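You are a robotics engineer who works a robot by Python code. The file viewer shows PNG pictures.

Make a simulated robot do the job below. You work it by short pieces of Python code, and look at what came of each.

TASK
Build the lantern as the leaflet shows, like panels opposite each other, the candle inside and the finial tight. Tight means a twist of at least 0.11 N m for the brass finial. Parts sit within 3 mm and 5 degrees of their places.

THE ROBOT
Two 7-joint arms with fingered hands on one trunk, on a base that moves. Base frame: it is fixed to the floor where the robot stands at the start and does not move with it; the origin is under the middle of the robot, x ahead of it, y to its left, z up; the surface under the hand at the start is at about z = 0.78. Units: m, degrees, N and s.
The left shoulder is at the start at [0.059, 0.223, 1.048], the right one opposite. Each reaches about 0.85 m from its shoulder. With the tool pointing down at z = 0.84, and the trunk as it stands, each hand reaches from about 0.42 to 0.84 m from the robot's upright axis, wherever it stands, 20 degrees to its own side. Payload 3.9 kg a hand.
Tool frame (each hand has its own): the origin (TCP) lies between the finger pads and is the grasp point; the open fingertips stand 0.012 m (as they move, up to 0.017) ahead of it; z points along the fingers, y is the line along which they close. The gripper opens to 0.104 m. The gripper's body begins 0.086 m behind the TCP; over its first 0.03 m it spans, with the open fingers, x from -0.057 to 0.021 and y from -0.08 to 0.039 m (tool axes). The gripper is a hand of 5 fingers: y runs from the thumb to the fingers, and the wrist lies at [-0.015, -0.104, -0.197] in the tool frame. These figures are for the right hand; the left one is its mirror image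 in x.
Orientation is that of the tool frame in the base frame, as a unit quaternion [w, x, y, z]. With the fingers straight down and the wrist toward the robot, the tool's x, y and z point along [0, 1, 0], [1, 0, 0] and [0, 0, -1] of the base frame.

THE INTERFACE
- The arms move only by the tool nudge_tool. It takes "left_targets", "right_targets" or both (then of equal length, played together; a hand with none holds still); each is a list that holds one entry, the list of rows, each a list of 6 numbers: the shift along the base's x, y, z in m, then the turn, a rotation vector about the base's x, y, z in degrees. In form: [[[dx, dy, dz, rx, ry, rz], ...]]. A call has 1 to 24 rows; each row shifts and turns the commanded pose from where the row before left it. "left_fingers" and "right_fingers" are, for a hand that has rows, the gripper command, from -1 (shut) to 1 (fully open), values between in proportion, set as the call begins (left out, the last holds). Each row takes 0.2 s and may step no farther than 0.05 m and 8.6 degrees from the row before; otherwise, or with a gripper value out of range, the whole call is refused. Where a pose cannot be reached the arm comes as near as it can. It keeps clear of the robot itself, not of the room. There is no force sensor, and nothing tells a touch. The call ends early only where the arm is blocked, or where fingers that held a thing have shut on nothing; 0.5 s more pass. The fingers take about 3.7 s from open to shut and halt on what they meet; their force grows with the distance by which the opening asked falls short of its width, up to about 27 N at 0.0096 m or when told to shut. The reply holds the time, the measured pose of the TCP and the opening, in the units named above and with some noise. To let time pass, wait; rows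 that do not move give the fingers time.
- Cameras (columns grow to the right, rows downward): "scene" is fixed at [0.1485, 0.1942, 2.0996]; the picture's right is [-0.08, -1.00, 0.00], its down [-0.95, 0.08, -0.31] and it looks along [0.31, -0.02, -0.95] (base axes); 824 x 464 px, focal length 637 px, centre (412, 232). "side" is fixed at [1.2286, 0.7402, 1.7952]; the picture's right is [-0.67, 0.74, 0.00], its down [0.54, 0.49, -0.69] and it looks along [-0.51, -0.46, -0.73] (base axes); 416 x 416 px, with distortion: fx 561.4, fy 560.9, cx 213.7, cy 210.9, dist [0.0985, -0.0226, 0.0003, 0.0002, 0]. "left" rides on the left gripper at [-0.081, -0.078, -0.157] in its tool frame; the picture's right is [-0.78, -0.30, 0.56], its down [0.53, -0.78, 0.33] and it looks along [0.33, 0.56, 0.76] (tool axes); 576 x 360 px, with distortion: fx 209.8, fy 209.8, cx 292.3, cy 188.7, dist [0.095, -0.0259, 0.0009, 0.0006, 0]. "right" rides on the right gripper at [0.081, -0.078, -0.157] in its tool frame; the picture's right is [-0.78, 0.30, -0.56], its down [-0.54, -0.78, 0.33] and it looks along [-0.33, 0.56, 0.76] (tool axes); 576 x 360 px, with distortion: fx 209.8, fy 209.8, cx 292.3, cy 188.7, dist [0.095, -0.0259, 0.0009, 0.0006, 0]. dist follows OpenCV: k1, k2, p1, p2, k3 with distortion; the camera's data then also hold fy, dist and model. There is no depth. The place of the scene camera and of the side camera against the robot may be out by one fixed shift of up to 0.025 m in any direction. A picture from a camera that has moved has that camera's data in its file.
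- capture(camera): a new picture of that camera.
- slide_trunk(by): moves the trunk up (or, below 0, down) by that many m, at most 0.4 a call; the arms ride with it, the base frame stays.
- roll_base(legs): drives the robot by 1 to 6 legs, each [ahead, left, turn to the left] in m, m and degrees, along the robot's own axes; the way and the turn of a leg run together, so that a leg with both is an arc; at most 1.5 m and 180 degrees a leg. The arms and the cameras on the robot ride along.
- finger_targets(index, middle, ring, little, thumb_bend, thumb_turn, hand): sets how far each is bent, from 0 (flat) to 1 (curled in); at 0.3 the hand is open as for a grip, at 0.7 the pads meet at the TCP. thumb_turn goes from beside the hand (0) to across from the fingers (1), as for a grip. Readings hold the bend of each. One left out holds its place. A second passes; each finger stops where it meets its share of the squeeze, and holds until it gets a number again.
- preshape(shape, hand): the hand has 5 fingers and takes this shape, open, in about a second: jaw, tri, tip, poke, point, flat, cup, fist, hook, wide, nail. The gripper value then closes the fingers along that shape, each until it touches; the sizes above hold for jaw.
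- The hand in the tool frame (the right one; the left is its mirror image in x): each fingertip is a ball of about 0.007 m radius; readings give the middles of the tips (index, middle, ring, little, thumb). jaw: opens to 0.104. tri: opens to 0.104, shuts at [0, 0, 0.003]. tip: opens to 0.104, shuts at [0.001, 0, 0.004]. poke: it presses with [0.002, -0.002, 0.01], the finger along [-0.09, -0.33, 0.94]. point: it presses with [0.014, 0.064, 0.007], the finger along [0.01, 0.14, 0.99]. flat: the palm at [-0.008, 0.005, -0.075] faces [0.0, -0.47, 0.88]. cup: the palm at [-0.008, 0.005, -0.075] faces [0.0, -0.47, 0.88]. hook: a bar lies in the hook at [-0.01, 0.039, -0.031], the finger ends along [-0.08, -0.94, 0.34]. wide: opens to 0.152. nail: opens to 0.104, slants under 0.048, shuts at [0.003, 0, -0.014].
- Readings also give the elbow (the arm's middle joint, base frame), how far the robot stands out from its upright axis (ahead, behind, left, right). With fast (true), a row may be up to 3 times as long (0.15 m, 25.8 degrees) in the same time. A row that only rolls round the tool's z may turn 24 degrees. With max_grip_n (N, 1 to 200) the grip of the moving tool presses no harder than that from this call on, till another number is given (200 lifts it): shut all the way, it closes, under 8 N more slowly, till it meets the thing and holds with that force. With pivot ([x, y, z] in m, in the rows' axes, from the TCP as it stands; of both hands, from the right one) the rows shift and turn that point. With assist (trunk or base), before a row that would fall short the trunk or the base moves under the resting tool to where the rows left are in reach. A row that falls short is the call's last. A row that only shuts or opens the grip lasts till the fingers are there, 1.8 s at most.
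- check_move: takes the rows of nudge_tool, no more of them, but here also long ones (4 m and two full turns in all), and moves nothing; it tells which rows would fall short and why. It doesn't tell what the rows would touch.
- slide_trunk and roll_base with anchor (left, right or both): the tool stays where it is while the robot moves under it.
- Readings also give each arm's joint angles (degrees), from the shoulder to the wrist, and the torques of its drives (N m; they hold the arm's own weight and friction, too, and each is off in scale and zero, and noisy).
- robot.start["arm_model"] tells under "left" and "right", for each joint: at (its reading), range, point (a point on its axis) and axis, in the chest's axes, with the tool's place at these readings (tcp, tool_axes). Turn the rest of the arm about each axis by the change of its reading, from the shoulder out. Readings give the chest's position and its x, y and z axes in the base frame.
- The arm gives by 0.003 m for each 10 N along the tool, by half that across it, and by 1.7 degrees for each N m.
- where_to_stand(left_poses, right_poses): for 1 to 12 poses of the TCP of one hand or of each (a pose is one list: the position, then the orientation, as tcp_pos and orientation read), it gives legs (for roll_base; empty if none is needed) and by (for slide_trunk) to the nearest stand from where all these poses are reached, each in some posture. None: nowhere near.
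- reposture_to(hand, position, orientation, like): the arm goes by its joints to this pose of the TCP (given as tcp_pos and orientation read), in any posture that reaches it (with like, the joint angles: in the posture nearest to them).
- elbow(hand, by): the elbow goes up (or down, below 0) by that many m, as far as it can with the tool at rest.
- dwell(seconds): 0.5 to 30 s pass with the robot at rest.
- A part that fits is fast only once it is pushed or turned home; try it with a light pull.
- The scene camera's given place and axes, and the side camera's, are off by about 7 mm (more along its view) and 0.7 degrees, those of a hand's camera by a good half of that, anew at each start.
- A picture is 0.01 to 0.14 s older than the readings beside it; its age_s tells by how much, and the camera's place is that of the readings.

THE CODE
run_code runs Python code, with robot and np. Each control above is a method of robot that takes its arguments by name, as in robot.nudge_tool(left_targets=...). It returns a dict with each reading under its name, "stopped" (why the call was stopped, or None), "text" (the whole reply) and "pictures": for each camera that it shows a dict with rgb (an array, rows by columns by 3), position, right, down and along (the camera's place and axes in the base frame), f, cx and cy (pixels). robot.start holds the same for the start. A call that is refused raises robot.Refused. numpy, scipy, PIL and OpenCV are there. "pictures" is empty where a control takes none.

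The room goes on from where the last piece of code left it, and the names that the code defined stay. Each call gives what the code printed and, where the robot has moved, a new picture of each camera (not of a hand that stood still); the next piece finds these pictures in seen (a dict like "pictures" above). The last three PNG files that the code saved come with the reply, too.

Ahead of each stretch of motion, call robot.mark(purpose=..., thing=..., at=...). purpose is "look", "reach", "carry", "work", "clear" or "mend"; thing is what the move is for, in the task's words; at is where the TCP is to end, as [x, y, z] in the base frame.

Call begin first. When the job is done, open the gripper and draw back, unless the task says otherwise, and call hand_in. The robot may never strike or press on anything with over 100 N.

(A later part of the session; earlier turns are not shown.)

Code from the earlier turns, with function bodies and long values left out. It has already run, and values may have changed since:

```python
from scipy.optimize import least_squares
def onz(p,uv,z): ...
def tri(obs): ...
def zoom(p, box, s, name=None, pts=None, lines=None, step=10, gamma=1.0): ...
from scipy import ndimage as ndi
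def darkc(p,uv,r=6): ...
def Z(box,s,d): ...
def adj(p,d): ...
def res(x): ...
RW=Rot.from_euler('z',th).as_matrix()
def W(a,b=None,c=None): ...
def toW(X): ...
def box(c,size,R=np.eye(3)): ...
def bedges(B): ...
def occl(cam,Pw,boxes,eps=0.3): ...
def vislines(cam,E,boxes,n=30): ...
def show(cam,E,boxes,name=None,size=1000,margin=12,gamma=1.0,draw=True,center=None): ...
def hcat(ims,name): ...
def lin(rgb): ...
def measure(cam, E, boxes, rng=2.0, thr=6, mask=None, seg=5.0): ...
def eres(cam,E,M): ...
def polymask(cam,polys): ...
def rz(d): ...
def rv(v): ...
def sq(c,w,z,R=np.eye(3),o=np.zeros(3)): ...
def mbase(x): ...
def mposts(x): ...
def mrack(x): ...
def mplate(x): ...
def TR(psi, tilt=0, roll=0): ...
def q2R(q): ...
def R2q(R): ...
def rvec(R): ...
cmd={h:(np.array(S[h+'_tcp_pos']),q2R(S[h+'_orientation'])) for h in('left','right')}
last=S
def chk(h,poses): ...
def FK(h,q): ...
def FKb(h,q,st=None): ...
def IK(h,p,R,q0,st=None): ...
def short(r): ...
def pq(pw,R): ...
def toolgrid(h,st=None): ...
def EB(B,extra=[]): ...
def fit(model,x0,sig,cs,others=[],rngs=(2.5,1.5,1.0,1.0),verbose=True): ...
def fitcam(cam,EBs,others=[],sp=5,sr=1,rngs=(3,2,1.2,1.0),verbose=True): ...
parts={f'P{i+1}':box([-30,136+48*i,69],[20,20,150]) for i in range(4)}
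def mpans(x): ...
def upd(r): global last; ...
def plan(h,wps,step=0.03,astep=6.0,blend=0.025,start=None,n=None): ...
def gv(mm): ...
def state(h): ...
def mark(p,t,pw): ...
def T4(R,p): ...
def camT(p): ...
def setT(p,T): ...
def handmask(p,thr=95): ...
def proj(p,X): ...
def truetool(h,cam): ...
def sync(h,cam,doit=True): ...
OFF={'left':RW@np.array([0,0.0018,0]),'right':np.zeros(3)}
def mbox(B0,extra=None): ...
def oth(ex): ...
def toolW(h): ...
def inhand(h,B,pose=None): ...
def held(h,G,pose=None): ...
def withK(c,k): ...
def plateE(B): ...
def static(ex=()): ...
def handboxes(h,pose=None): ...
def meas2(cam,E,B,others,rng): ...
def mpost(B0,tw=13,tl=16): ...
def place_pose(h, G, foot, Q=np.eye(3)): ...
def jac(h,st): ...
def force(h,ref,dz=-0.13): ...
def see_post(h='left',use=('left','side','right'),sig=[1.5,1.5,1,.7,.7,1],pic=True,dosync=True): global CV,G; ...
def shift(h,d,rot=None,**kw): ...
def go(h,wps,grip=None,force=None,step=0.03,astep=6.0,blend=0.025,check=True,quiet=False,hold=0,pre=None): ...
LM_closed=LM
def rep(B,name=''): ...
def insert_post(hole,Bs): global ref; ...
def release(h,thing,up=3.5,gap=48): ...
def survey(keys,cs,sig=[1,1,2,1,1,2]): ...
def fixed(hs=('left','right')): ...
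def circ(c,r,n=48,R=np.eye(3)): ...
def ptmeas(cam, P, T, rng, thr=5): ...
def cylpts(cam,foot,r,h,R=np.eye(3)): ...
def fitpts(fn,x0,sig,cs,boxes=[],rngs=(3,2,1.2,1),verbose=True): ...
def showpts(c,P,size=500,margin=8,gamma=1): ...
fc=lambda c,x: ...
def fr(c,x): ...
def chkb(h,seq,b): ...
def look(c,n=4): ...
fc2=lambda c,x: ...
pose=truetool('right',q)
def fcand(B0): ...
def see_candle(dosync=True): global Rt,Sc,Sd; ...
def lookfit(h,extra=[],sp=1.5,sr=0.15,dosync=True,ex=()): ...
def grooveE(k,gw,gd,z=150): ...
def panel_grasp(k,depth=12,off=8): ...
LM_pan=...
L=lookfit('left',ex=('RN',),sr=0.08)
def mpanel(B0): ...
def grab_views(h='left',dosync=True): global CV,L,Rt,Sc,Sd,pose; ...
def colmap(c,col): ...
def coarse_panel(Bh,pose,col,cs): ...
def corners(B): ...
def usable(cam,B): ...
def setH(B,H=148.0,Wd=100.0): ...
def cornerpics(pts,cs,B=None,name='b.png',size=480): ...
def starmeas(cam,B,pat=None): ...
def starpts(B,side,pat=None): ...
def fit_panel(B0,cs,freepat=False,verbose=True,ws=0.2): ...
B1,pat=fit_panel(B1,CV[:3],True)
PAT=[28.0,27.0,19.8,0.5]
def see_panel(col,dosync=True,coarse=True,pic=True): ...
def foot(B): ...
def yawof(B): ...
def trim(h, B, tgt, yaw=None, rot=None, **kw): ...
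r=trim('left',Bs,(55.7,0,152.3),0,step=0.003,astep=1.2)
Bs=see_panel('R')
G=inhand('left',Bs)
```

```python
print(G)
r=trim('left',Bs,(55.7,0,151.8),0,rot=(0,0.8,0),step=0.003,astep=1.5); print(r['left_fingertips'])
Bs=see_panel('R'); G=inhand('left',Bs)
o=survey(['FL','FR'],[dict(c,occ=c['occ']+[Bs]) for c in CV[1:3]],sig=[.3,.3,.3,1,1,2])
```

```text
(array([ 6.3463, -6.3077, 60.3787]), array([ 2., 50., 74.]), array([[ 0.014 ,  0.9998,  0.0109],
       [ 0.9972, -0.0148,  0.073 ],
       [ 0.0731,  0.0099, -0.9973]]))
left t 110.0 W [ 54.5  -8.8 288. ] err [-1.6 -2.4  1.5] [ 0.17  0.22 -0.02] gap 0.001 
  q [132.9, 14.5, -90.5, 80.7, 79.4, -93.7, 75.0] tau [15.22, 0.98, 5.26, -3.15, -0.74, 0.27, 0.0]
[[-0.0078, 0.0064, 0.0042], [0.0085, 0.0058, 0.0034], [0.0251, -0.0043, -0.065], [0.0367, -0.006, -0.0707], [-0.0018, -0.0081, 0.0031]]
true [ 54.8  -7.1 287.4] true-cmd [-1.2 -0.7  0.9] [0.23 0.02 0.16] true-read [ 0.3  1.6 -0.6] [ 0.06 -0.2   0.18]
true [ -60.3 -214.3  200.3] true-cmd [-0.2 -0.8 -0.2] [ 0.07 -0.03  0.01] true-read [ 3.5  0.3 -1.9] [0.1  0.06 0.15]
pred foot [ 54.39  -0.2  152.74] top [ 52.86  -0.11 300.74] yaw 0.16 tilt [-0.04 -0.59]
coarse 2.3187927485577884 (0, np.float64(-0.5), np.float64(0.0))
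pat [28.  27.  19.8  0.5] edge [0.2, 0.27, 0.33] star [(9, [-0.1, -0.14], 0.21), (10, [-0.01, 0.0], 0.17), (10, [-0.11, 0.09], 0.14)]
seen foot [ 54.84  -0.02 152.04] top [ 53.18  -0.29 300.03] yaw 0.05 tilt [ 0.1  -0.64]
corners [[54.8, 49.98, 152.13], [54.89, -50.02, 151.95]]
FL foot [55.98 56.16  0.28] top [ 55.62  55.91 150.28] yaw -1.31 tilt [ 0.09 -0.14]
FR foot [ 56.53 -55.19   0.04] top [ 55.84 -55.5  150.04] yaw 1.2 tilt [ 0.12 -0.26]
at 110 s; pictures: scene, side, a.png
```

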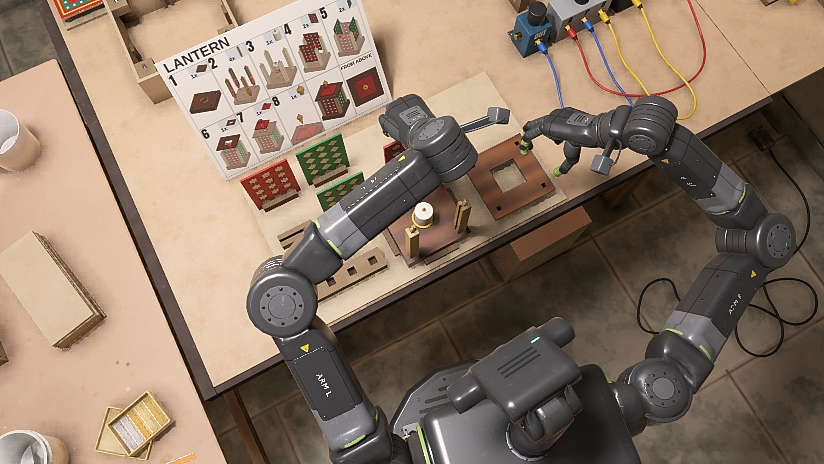

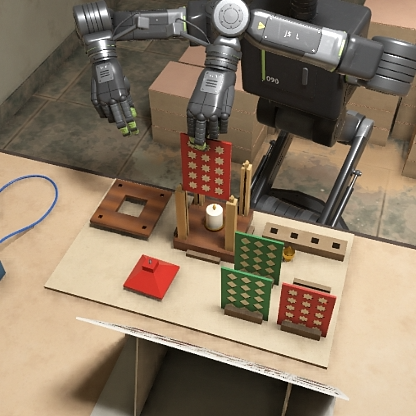

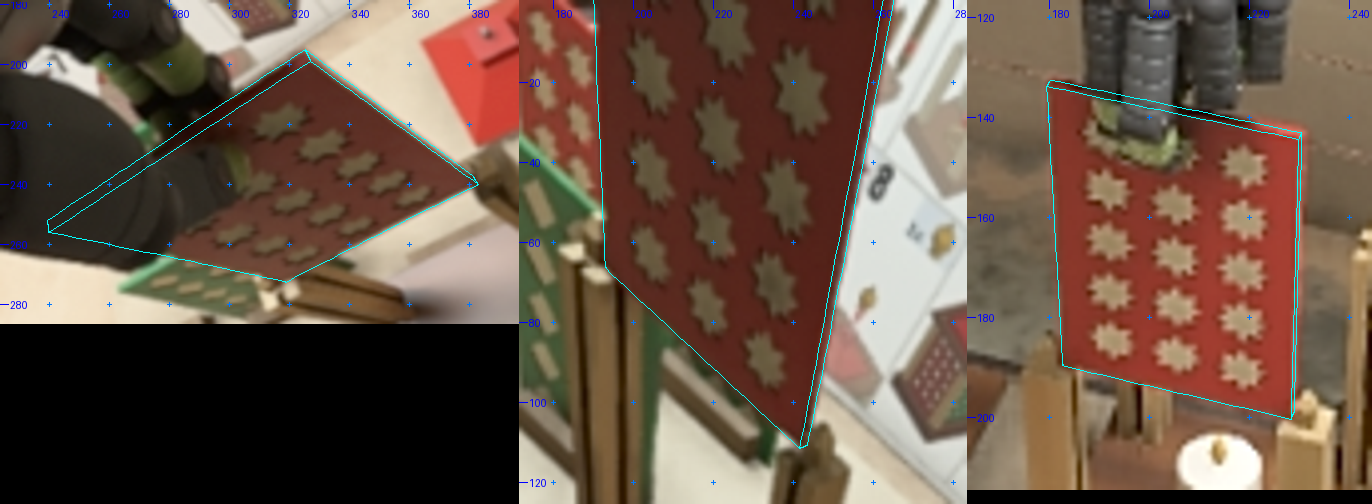

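```python
ref=dict(last)
r=go('left',[],pre=[(0.5,-0.1,-1.0),(0,0,-1.2),(0,0,-1.4),(0,0,-1.4)]); print(r['left_fingertips']); force('left',ref)
Bs=see_panel('R',dosync=False)
o=survey(['FL','FR'],[dict(c,occ=c['occ']+[Bs]) for c in CV[1:3]],sig=[.3,.3,.3,1,1,2])
cornerpics([(56,56,150),(56,-56,150)],CV[:3],Bs)
```

```text
left t 111.0 W [ 55.   -8.  281.8] err [-0.3 -0.8 -0.6] [-0.1   0.04  0.07] gap 0.001 
  q [132.4, 14.8, -90.7, 81.4, 79.0, -93.4, 75.6] tau [14.57, 1.59, 5.22, -2.76, -0.83, 0.17, 0.07]
[[-0.0078, 0.0064, 0.0042], [0.0085, 0.0058, 0.0034], [0.0251, -0.0043, -0.065], [0.0367, -0.006, -0.0707], [0.0005, -0.0079, 0.0013]]
  F on hand (W) [-0.4  0.   0.6] dtau [-0.65  0.61 -0.04  0.39 -0.09 -0.1   0.07]
true [ 56.2  -7.2 281.8] true-cmd [ 0.9  0.1 -0.5] [-0.01  0.05  0.04] true-read [1.1 0.9 0. ] [ 0.09  0.01 -0.03]
true [ -60.3 -214.4  200.2] true-cmd [-0.2 -0.9 -0.4] [ 0.08 -0.04 -0.01] true-read [ 3.5  0.2 -1.9] [0.1  0.06 0.13]
pred foot [ 56.1   -0.06 146.51] top [ 54.57  -0.29 294.5 ] yaw 0.09 tilt [ 0.09 -0.59]
coarse 2.3313065805876323 (0, np.float64(0.25), np.float64(0.0))
pat [28.  27.  19.8  0.5] edge [0.16, 0.18, 0.39] star [(9, [-0.13, 0.0], 0.18), (10, [0.13, -0.09], 0.18), (12, [-0.16, 0.11], 0.18)]
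seen foot [ 55.57   0.05 146.85] top [ 54.32  -0.19 294.85] yaw -0.23 tilt [ 0.09 -0.48]
corners [[55.77, 50.05, 146.94], [55.36, -49.95, 146.77]]
FL foot [55.98 56.14  0.36] top [ 55.48  55.94 150.36] yaw -1.35 tilt [ 0.08 -0.19]
FR foot [ 56.71 -54.95   0.03] top [ 55.44 -55.7  150.02] yaw 2.02 tilt [ 0.29 -0.48]
at 111 s; pictures: scene, left, side, a.png, b.png
```

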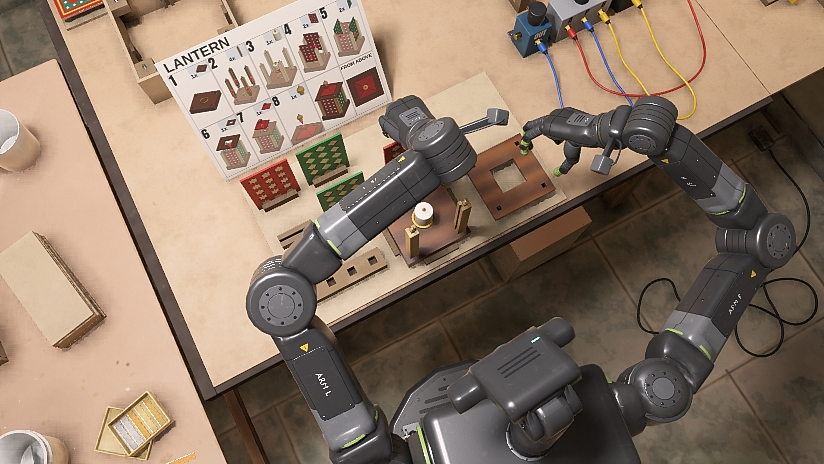

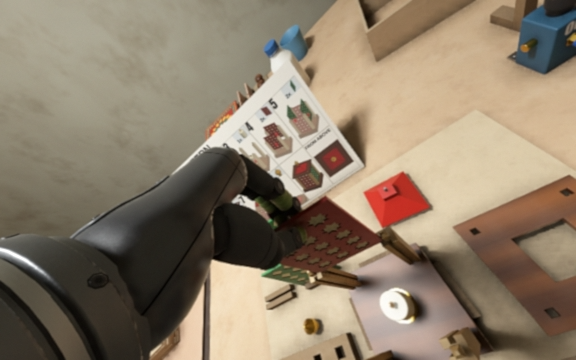

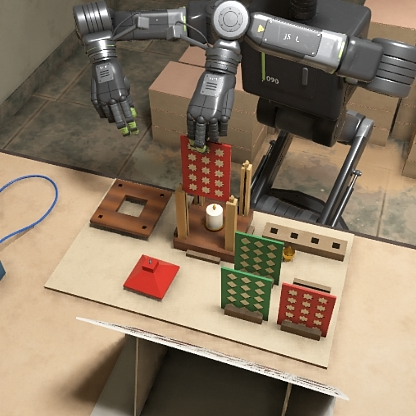

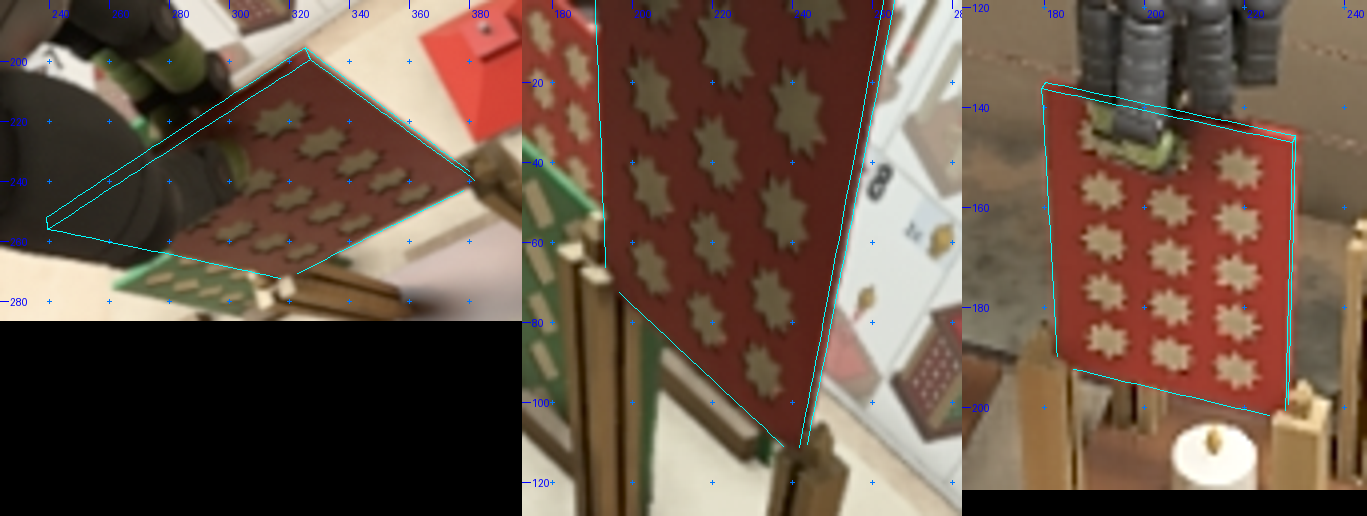

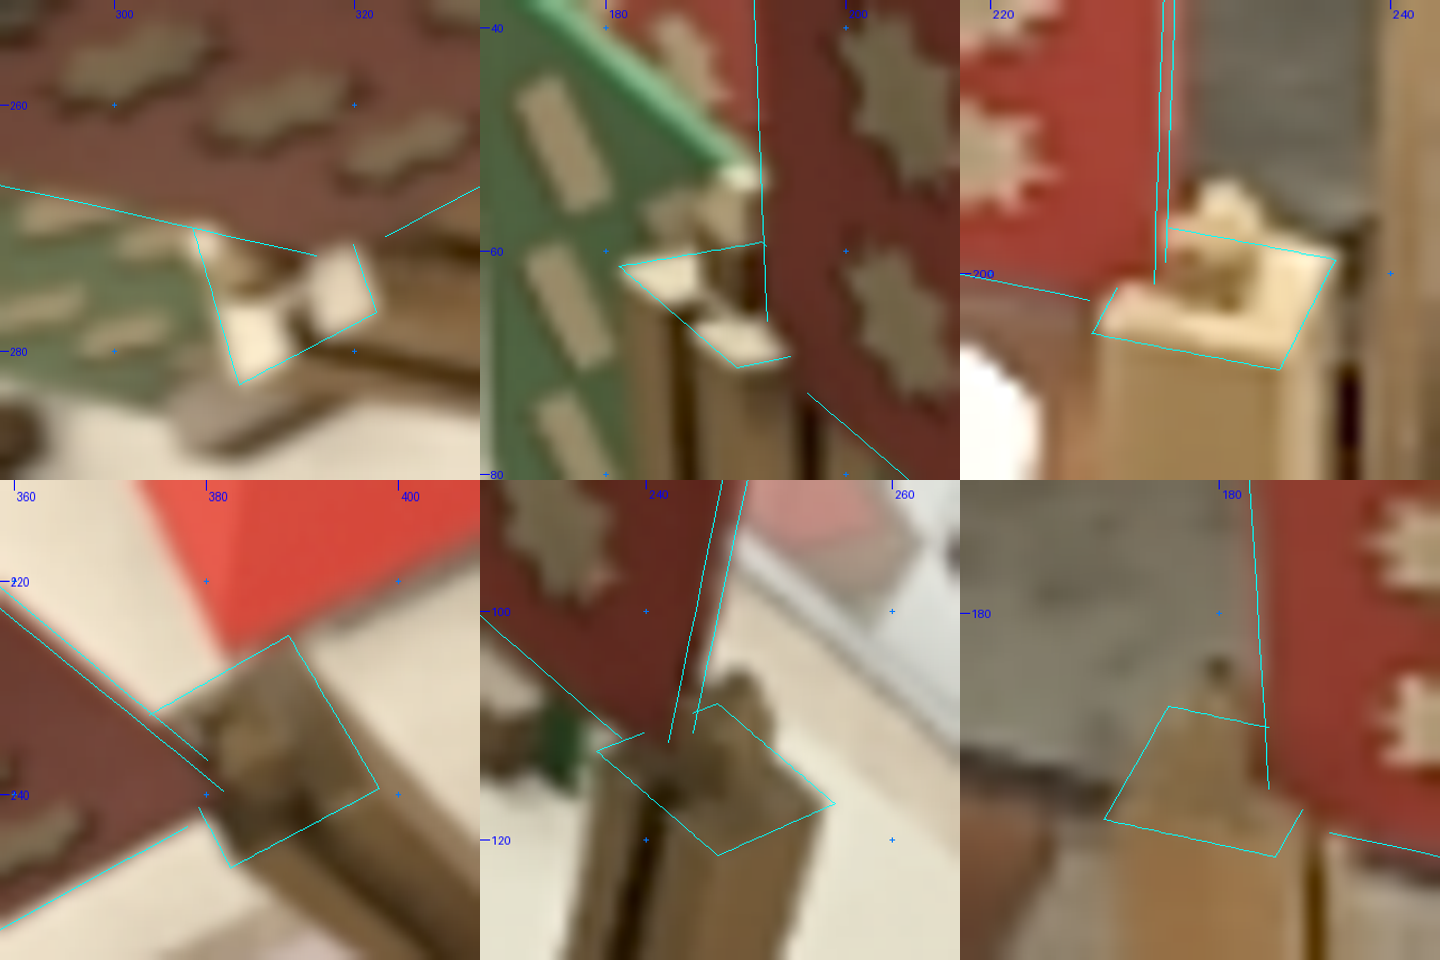

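```python
def slide_panel(Bs,tgt,col):
    global G,ref
    sync('left',L); G=inhand('left',Bs); ref=dict(last)
    grip_pt=Bs[0]+Bs[2][:,2]*58; d=np.array(tgt)-grip_pt[:2]; z=foot(Bs)[2]; p=toW(cmd['left'][0]); R=cmd['left'][1]
    go('left',[(p+[d[0],d[1],-20],R),(p+[d[0],d[1],-(z-25)],R)],step=0.014,blend=0.005); F=force('left',ref,-0.02)
    B=see_panel(col,dosync=False,coarse=False)
    if np.linalg.norm(F)>4 or abs(foot(B)[2]-25)>3: print('CHECK'); return False
    d=np.clip(np.array(tgt)-(B[0]+B[2][:,2]*58)[:2],-1.5,1.5); ref=dict(last)
    shift('left',(d[0],d[1],-foot(B)[2]-2.0),step=0.008); force('left',ref,-0.02)
    return see_panel(col,dosync=False,coarse=False)
B=slide_panel(Bs,(55.8,0),'R')
o=survey(['FL','FR'],[dict(c,occ=c['occ']+[Bs]) for c in CV[1:3]],sig=[.3,.3,.3,1,1,2])
```

```text
true [ 56.2  -7.2 281.8] true-cmd [ 0.9  0.1 -0.5] [-0.01  0.05  0.04] true-read [1.1 0.9 0. ] [ 0.09  0.01 -0.03]
left t 113.5 W [ 56.2  -9.  159.9] err [-1.4 -2.  -0.1] [-0.09 -0.01  0.03] gap 0.0009 
  q [123.3, 17.7, -97.8, 94.0, 70.3, -86.5, 88.2] tau [15.19, 0.4, 5.9, -2.79, -0.76, 0.05, -0.02]
  F on hand (W) [ 1.6 -0.8 -2. ] dtau [ 0.62 -1.19  0.68 -0.03  0.07 -0.12 -0.09]
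true [ 57.9  -8.  160. ] true-cmd [ 0.3 -1.   0. ] [ 0.12 -0.04 -0.08] true-read [1.7 0.9 0.1] [ 0.21 -0.03 -0.12]
true [ -60.3 -214.7  200.4] true-cmd [-0.2 -1.2 -0.2] [ 0.13 -0.03  0.03] true-read [ 3.6 -0.2 -1.8] [0.16 0.07 0.17]
pred foot [57.37 -0.52 25.02] top [ 56.01  -1.07 173.02] yaw -0.32 tilt [ 0.21 -0.52]
pat [28.  27.  19.8  0.5] edge [0.24, 0.19, 0.31] star [(9, [-0.06, -0.02], 0.22), (6, [0.3, -0.01], 0.26), (10, [0.03, 0.03], 0.13)]
seen foot [56.5  -0.36 24.42] top [ 56.32  -0.89 172.41] yaw -0.98 tilt [ 0.21 -0.07]
corners [[57.36, 49.64, 24.6], [55.64, -50.35, 24.24]]
left t 115.1 W [ 54.1  -7.9 134.9] err [-2.9 -1.8  1.3] [-0.35 -0.04  0.02] gap 0.0007 
  q [120.9, 18.1, -98.9, 95.9, 67.7, -85.6, 90.6] tau [12.67, 0.75, 4.4, -1.93, -0.22, 0.0, -0.09]
  F on hand (W) [ 0.1 -0.1  4.5] dtau [-2.52  0.35 -1.5   0.86  0.54 -0.05 -0.07]
true [ 56.6  -7.5 136.8] true-cmd [-0.4 -1.3  3.2] [ 0.01 -0.17 -0.04] true-read [2.5 0.5 1.9] [ 0.36 -0.13 -0.06]
true [ -61.7 -214.9  200.9] true-cmd [-1.6 -1.4  0.3] [ 0.18 -0.18 -0.07] true-read [ 2.7 -0.5 -1.6] [0.38 0.06 0.19]
pred foot [56.39 -0.22  1.78] top [ 54.7   -0.48 149.77] yaw -0.27 tilt [ 0.1  -0.66]
pat [28.  27.  19.8  0.5] edge [0.15, 0.08, 0.22] star [(9, [0.14, 0.05], 0.43), (6, [0.22, 0.11], 0.31), (10, [0.12, 0.01], 0.17)]
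seen foot [56.04  0.39  1.24] top [ 55.65  -0.08 149.24] yaw -1.17 tilt [ 0.18 -0.15]
corners [[57.06, 50.38, 1.41], [55.01, -49.59, 1.08]]
FL foot [56.51 55.92  1.71] top [ 56.37  56.3  151.71] yaw 1.16 tilt [-0.14 -0.06]
FR foot [ 55.66 -55.77   0.11] top [ 55.18 -55.8  150.11] yaw 1.04 tilt [ 0.01 -0.18]
at 115 s; pictures: scene, left, side, a.png
```

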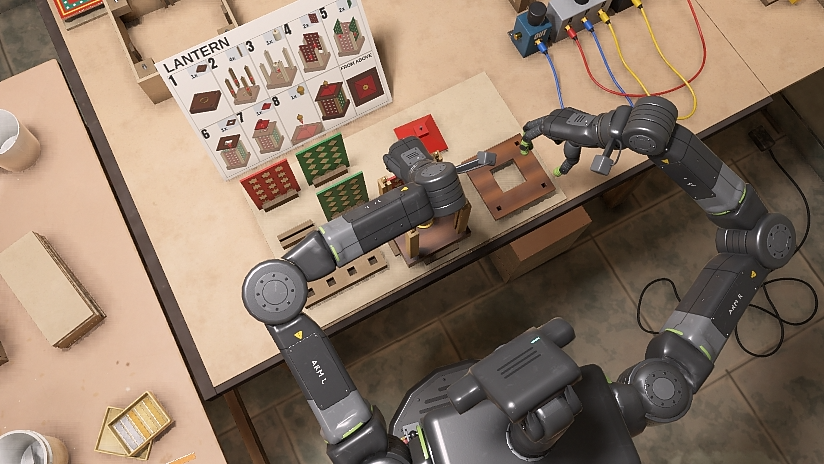

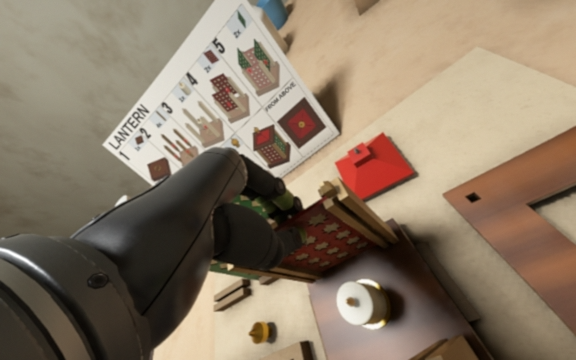

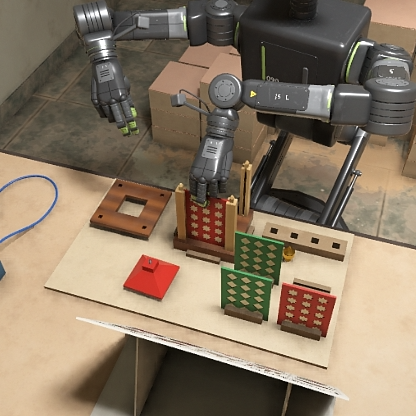

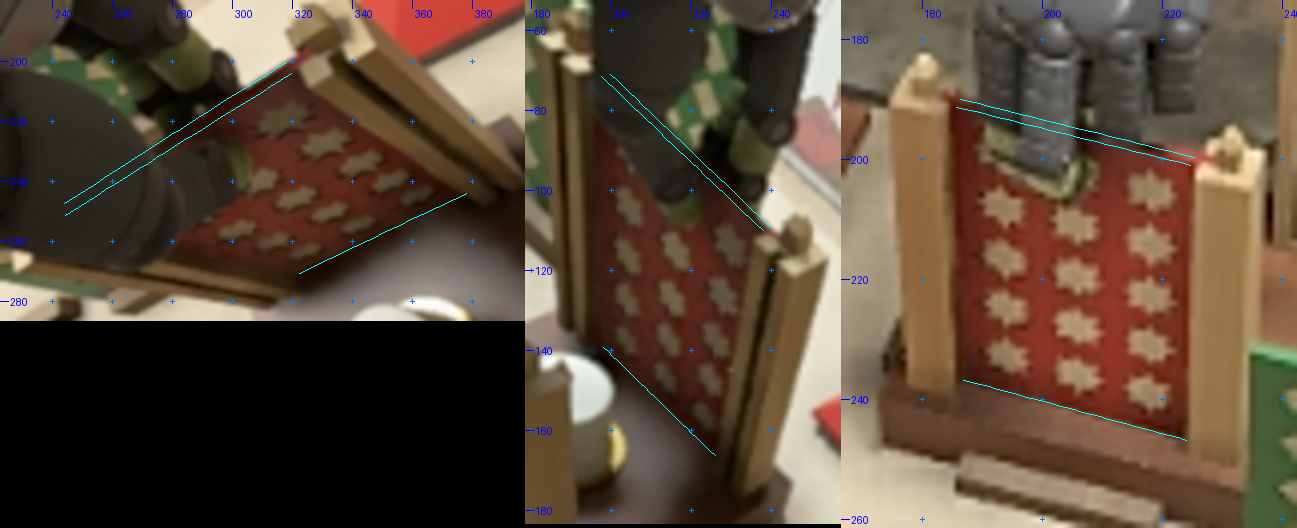

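```python
parts['PF']=box([56,0,74.7],[4,100,149.4])
release('left','red panel',3,26)
p=toW(cmd['left'][0]);R0=cmd['left'][1]
gp=panel_grasp('RF'); print(gp[0])
mark('reach','red panel',gp[0])
r=go('left',[((p[0],p[1],205),R0),(gp[0]+[1,0,80],gp[1]),gp],blend=0.025)
LM=LM_closed
L=lookfit('left',ex=('RF',),sr=0.08); Rt=lookfit('right',dosync=False); Sd,Sc=fixed()
o=survey(['FL','FR','NL','NR'],[Rt,Sd,Sc],sig=[.3,.3,2,1,1,2])
cen=[[sa*75,sb*75,z] for sa in(1,-1) for sb in(1,-1) for z in(0,165)]
hcat([show(c,[],[],size=650,margin=4,center=cen) for c in (Sc,Sd,Rt)],'a.png')
show(L,*EB([parts['RF'],parts['GF']]),'b.png',1000)
```

```text
[199.8102 241.5091 107.9995]
left t 120.5 W [197.8 240.7 106.5] err [-2.  -0.9 -1.5] [ 0.15  0.16 -0.17] gap 0.0267 
  q [115.1, 45.7, -99.8, 79.5, 73.9, -69.1, 49.7] tau [15.43, -2.18, 6.35, -1.2, -0.47, 0.42, 0.04]
true [198.5 242.5 104.4] true-cmd [-1.3  1.  -3.6] [0.14 0.07 0.14] true-read [ 0.7  1.8 -2. ] [-0.02 -0.09  0.31]
true [ -59.5 -213.9  200.8] true-cmd [ 0.6 -0.4  0.3] [0.01 0.07 0.02] true-read [3.3 0.8 0.1] [0.04 0.15 0.26]
FL foot [55.99 55.98  0.41] top [ 55.75  55.97 150.41] yaw 0.89 tilt [ 0.   -0.09]
FR foot [ 55.97 -55.44   0.25] top [ 55.72 -55.51 150.25] yaw 1.0 tilt [ 0.03 -0.1 ]
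NL foot [-56.31  55.58   0.02] top [-56.13  55.83 150.02] yaw -0.97 tilt [-0.1   0.07]
NR foot [-55.75 -55.79   0.24] top [-55.91 -56.1  150.24] yaw -0.41 tilt [ 0.12 -0.06]
at 120 s; pictures: scene, left, side, a.png, b.png
```

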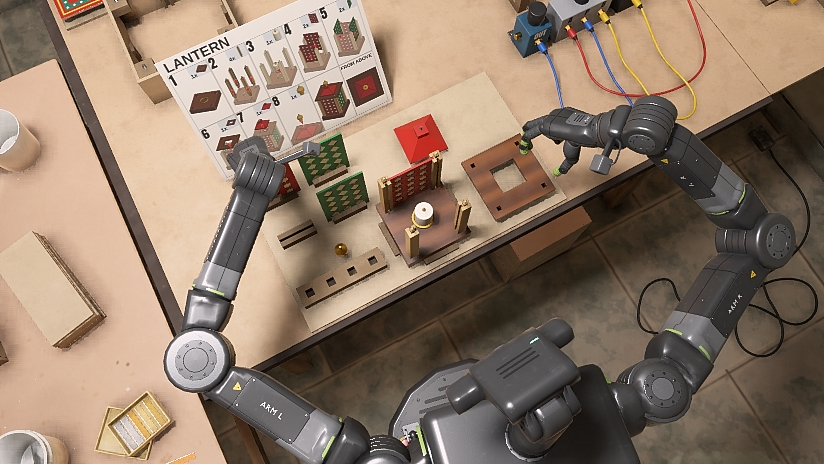

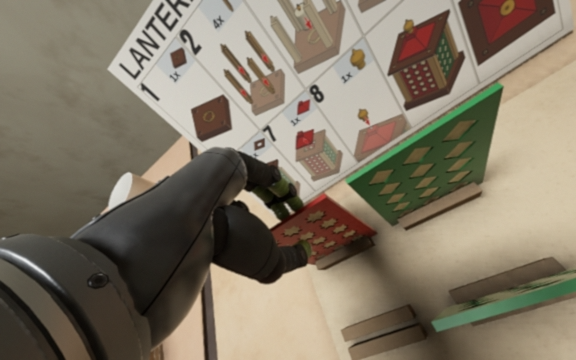

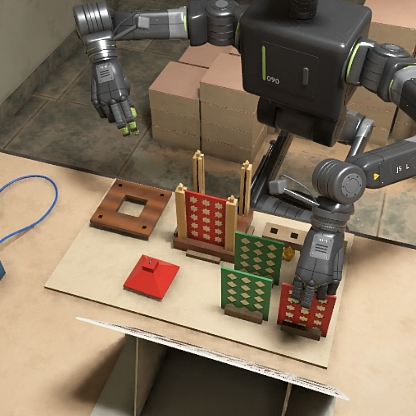

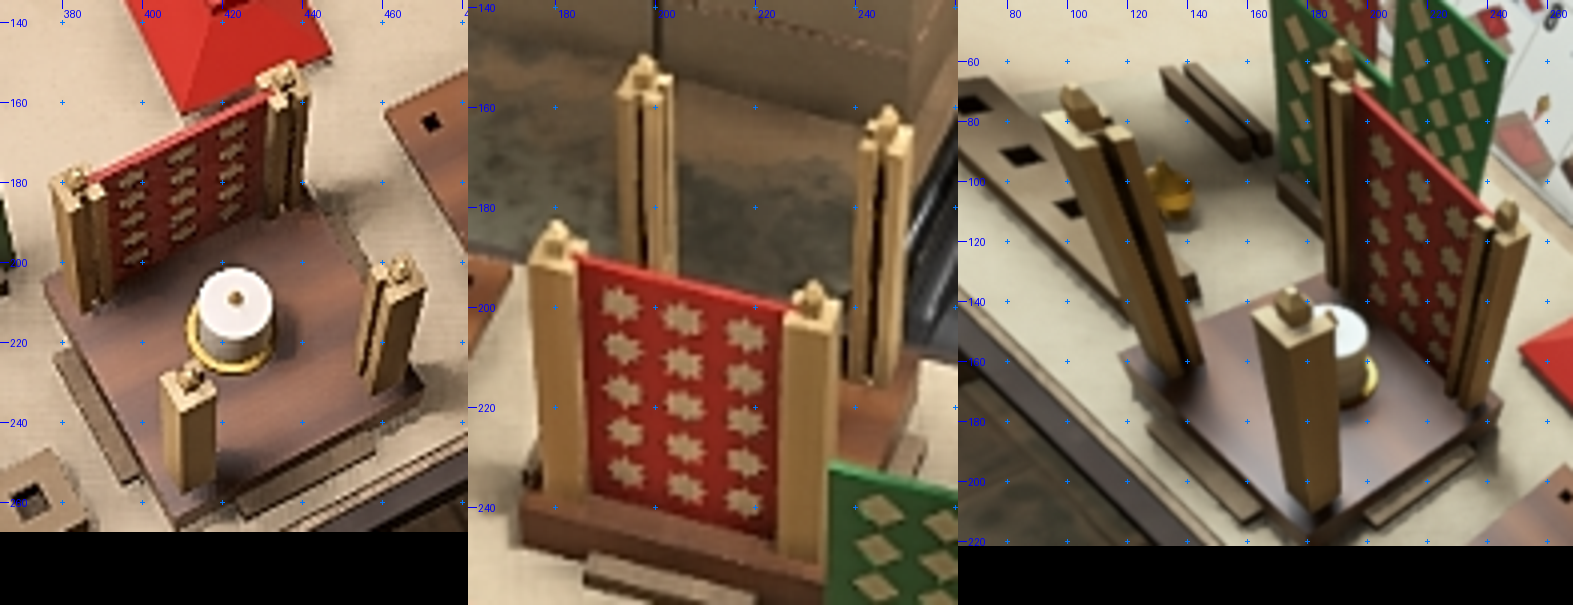

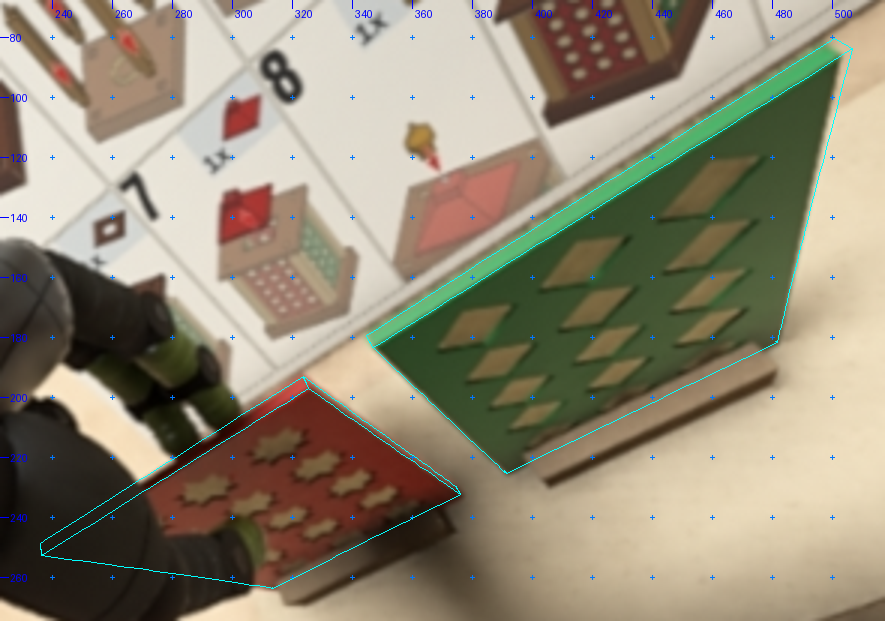

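```python
def readsync(h): p,R=toolgrid(h); cmd[h]=(p+OFF[h],R)
def swing(G,deg=5.0):
    Q=rv([deg,0,0]); piv=np.array([0,-1,3.]); return (piv+Q@(G[0]-piv),G[1],Q@G[2])
readsync('left')
r=go('left',[],pre=[(1.0,0,1.0)],grip=-1,force=9,hold=4); print(r['left_fingertips'])
readsync('left'); LM=LM_pan
B=parts.pop('RF'); B=(B[0],np.array([2,50,74.]),B[2]); G=swing(inhand('left',B)); print(G)
assert last['left_finger_gap']<0.006
p=toW(cmd['left'][0]);R0=cmd['left'][1]
end=place_pose('left',G,(-56,0,173))
mark('carry','red panel',(-56,-8,137))
r=go('left',[(p+B[2][:,2]*40,R0),((150,215,318),end[1]),(end[0]+[45,45,18],end[1]),end],step=0.025,blend=0.04); print(r['left_fingertips'])
Bs=see_panel('R'); G=inhand('left',Bs); print(G)
```

```text
left t 121.9 W [200.1 241.1 108.5] err [ 0.1 -0.5  1.4] [0. 0. 0.] gap 0.0 
  q [115.2, 45.5, -99.7, 79.1, 74.1, -69.2, 49.4] tau [15.5, -1.68, 6.3, -0.95, -0.52, 0.52, 0.03]
[[-0.0081, 0.0047, 0.004], [0.0091, 0.0039, 0.0044], [0.025, -0.0074, -0.0568], [0.0365, -0.0078, -0.0635], [-0.0002, -0.0098, 0.0025]]
(array([ 7.7663, -6.5014, 62.5834]), array([ 2., 50., 74.]), array([[-0.0004,  1.    , -0.0065],
       [ 0.9964,  0.001 ,  0.0844],
       [ 0.0845, -0.0065, -0.9964]]))
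left t 127.8 W [-57.4  -8.1 310.4] err [-2.6 -0.7  0.4] [-0.24  0.08  0.03] gap 0.0 
  q [141.8, 15.3, -87.6, 95.9, 89.6, -100.2, 90.4] tau [11.48, 2.18, 4.81, -3.67, -0.87, 0.07, -0.03]
[[-0.0085, 0.0037, 0.0045], [0.0082, 0.0041, 0.004], [0.0247, -0.0043, -0.0649], [0.0366, -0.0051, -0.0707], [-0.0008, -0.0099, 0.0028]]
true [-55.9  -9.  311.7] true-cmd [-1.1 -1.6  1.8] [ 0.   -0.04 -0.06] true-read [ 1.4 -0.9  1.3] [ 0.24 -0.12 -0.1 ]
true [ -60.  -214.5  200.8] true-cmd [ 0.1 -1.   0.2] [ 0.02  0.01 -0.  ] true-read [ 2.8  0.8 -0.3] [-0.02  0.02  0.23]
pred foot [-57.04  -1.59 174.75] top [-57.14  -1.6  322.75] yaw -0.06 tilt [ 0.   -0.04]
coarse 1.990478107482197 (0, np.float64(-1.25), np.float64(3.0))
pat [28.  27.  19.8  0.5] edge [0.4, 0.14, 0.18] star [(10, [-0.33, -0.13], 0.31), (7, [0.4, -0.0], 0.33), (13, [-0.09, -0.01], 0.19)]
seen foot [-53.13  -2.47 172.73] top [-59.38  -0.09 320.58] yaw 3.1 tilt [-0.92 -2.42]
corners [[-55.8, 47.45, 171.82], [-50.46, -52.39, 173.65]]
(array([ 8.095 , -5.8489, 64.7382]), array([ 2., 50., 74.]), array([[ 0.0545,  0.9985,  0.0096],
       [ 0.9976, -0.0548,  0.043 ],
       [ 0.0434,  0.0072, -0.999 ]]))
at 128 s; pictures: scene, left, side, a.png
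```

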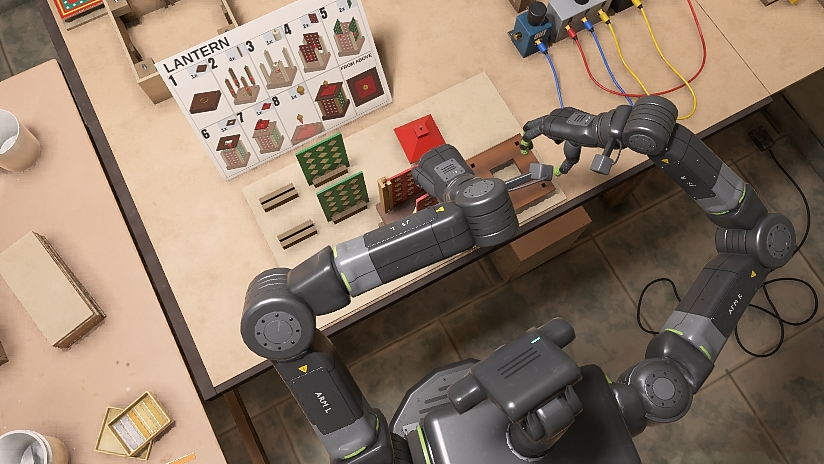

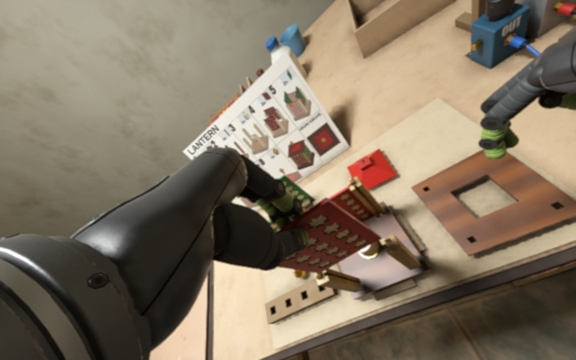

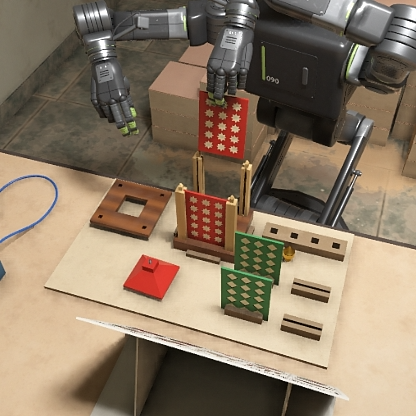

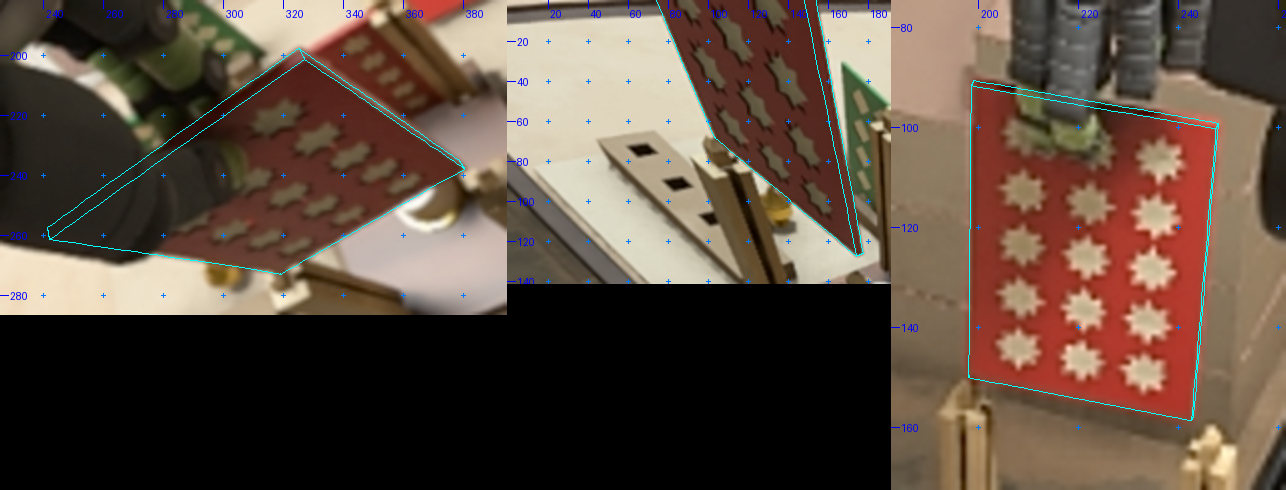

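```python
r=go('left',[place_pose('left',G,(-56,-0.1,168)),place_pose('left',G,(-56,-0.1,154.5))],step=0.008,astep=2.5,blend=0.003); print(r['left_fingertips'])
Bs=see_panel('R'); G=inhand('left',Bs)
for sel in([0,1],[0,2],[1,2]): fit_panel(Bs,[CV[i] for i in sel])
o=survey(['NL','NR'],[dict(c,occ=c['occ']+[Bs]) for c in CV[:3]],sig=[.3,.3,.3,1,1,2])
cornerpics([(-56,56,150),(-56,-56,150)],CV[:3],Bs)
```

```text
left t 129.2 W [-54.7  -8.3 291.4] err [-1.3  0.7 -2. ] [-0.37 -0.03  0.22] gap 0.0 
  q [139.5, 16.1, -87.5, 96.9, 89.7, -98.7, 88.1] tau [11.99, 1.39, 4.76, -3.64, -0.82, 0.1, 0.05]
[[-0.0085, 0.0037, 0.0045], [0.0082, 0.0041, 0.004], [0.0247, -0.0043, -0.0649], [0.0366, -0.0051, -0.0707], [-0.0008, -0.0099, 0.0028]]
true [-54.2  -8.5 292.9] true-cmd [-0.8  0.5 -0.4] [-0.31 -0.13  0.28] true-read [ 0.5 -0.2  1.6] [ 0.06 -0.11  0.06]
true [ -59.9 -214.5  200.7] true-cmd [ 0.2 -1.   0.1] [0.03 0.01 0.01] true-read [ 2.9  0.8 -0.4] [-0.01  0.02  0.25]
pred foot [-56.5   -0.35 154.05] top [-56.85   0.44 302.05] yaw 0.28 tilt [-0.31 -0.13]
coarse 2.2469109824555056 (0, np.float64(0.25), np.float64(0.0))
pat [28.  27.  19.8  0.5] edge [0.27, 0.18, 0.31] star [(10, [-0.24, -0.49], 0.41), (9, [0.38, 0.17], 0.38), (13, [-0.19, -0.04], 0.23)]
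seen foot [-56.62  -0.89 155.51] top [-57.    -0.84 303.51] yaw 0.24 tilt [-0.02 -0.15]
corners [[-56.83, 49.11, 155.49], [-56.41, -50.89, 155.53]]
pat [28.  27.  19.8  0.5] edge [0.27, 0.17] star [(10, [-0.13, -0.55], 0.42), (9, [0.36, 0.07], 0.33)]
seen foot [-56.72  -1.15 155.8 ] top [-57.13  -1.06 303.8 ] yaw 0.22 tilt [-0.04 -0.16]
corners [[-56.91, 48.85, 155.76], [-56.53, -51.15, 155.83]]
pat [28.  27.  19.8  0.5] edge [0.36, 0.25] star [(10, [-0.05, -0.12], 0.12), (13, [-0.11, -0.01], 0.18)]
seen foot [-56.92  -0.91 155.21] top [-57.34  -0.63 303.21] yaw -0.03 tilt [-0.11 -0.16]
corners [[-56.89, 49.09, 155.12], [-56.95, -50.91, 155.3]]
pat [28.  27.  19.8  0.5] edge [0.14, 0.25] star [(9, [0.41, -0.09], 0.31), (13, [-0.09, 0.04], 0.16)]
seen foot [-56.65  -1.05 155.55] top [-56.47   0.01 303.54] yaw 0.26 tilt [-0.41  0.07]
corners [[-56.88, 48.95, 155.19], [-56.41, -51.05, 155.9]]
NL foot [-56.13  56.     0.14] top [-56.14  55.59 150.14] yaw -1.12 tilt [ 0.16 -0.01]
NR foot [-55.85 -55.91  -0.13] top [-55.55 -55.84 149.87] yaw -0.56 tilt [-0.03  0.11]
at 129 s; pictures: scene, left, side, a.png, b.png
```

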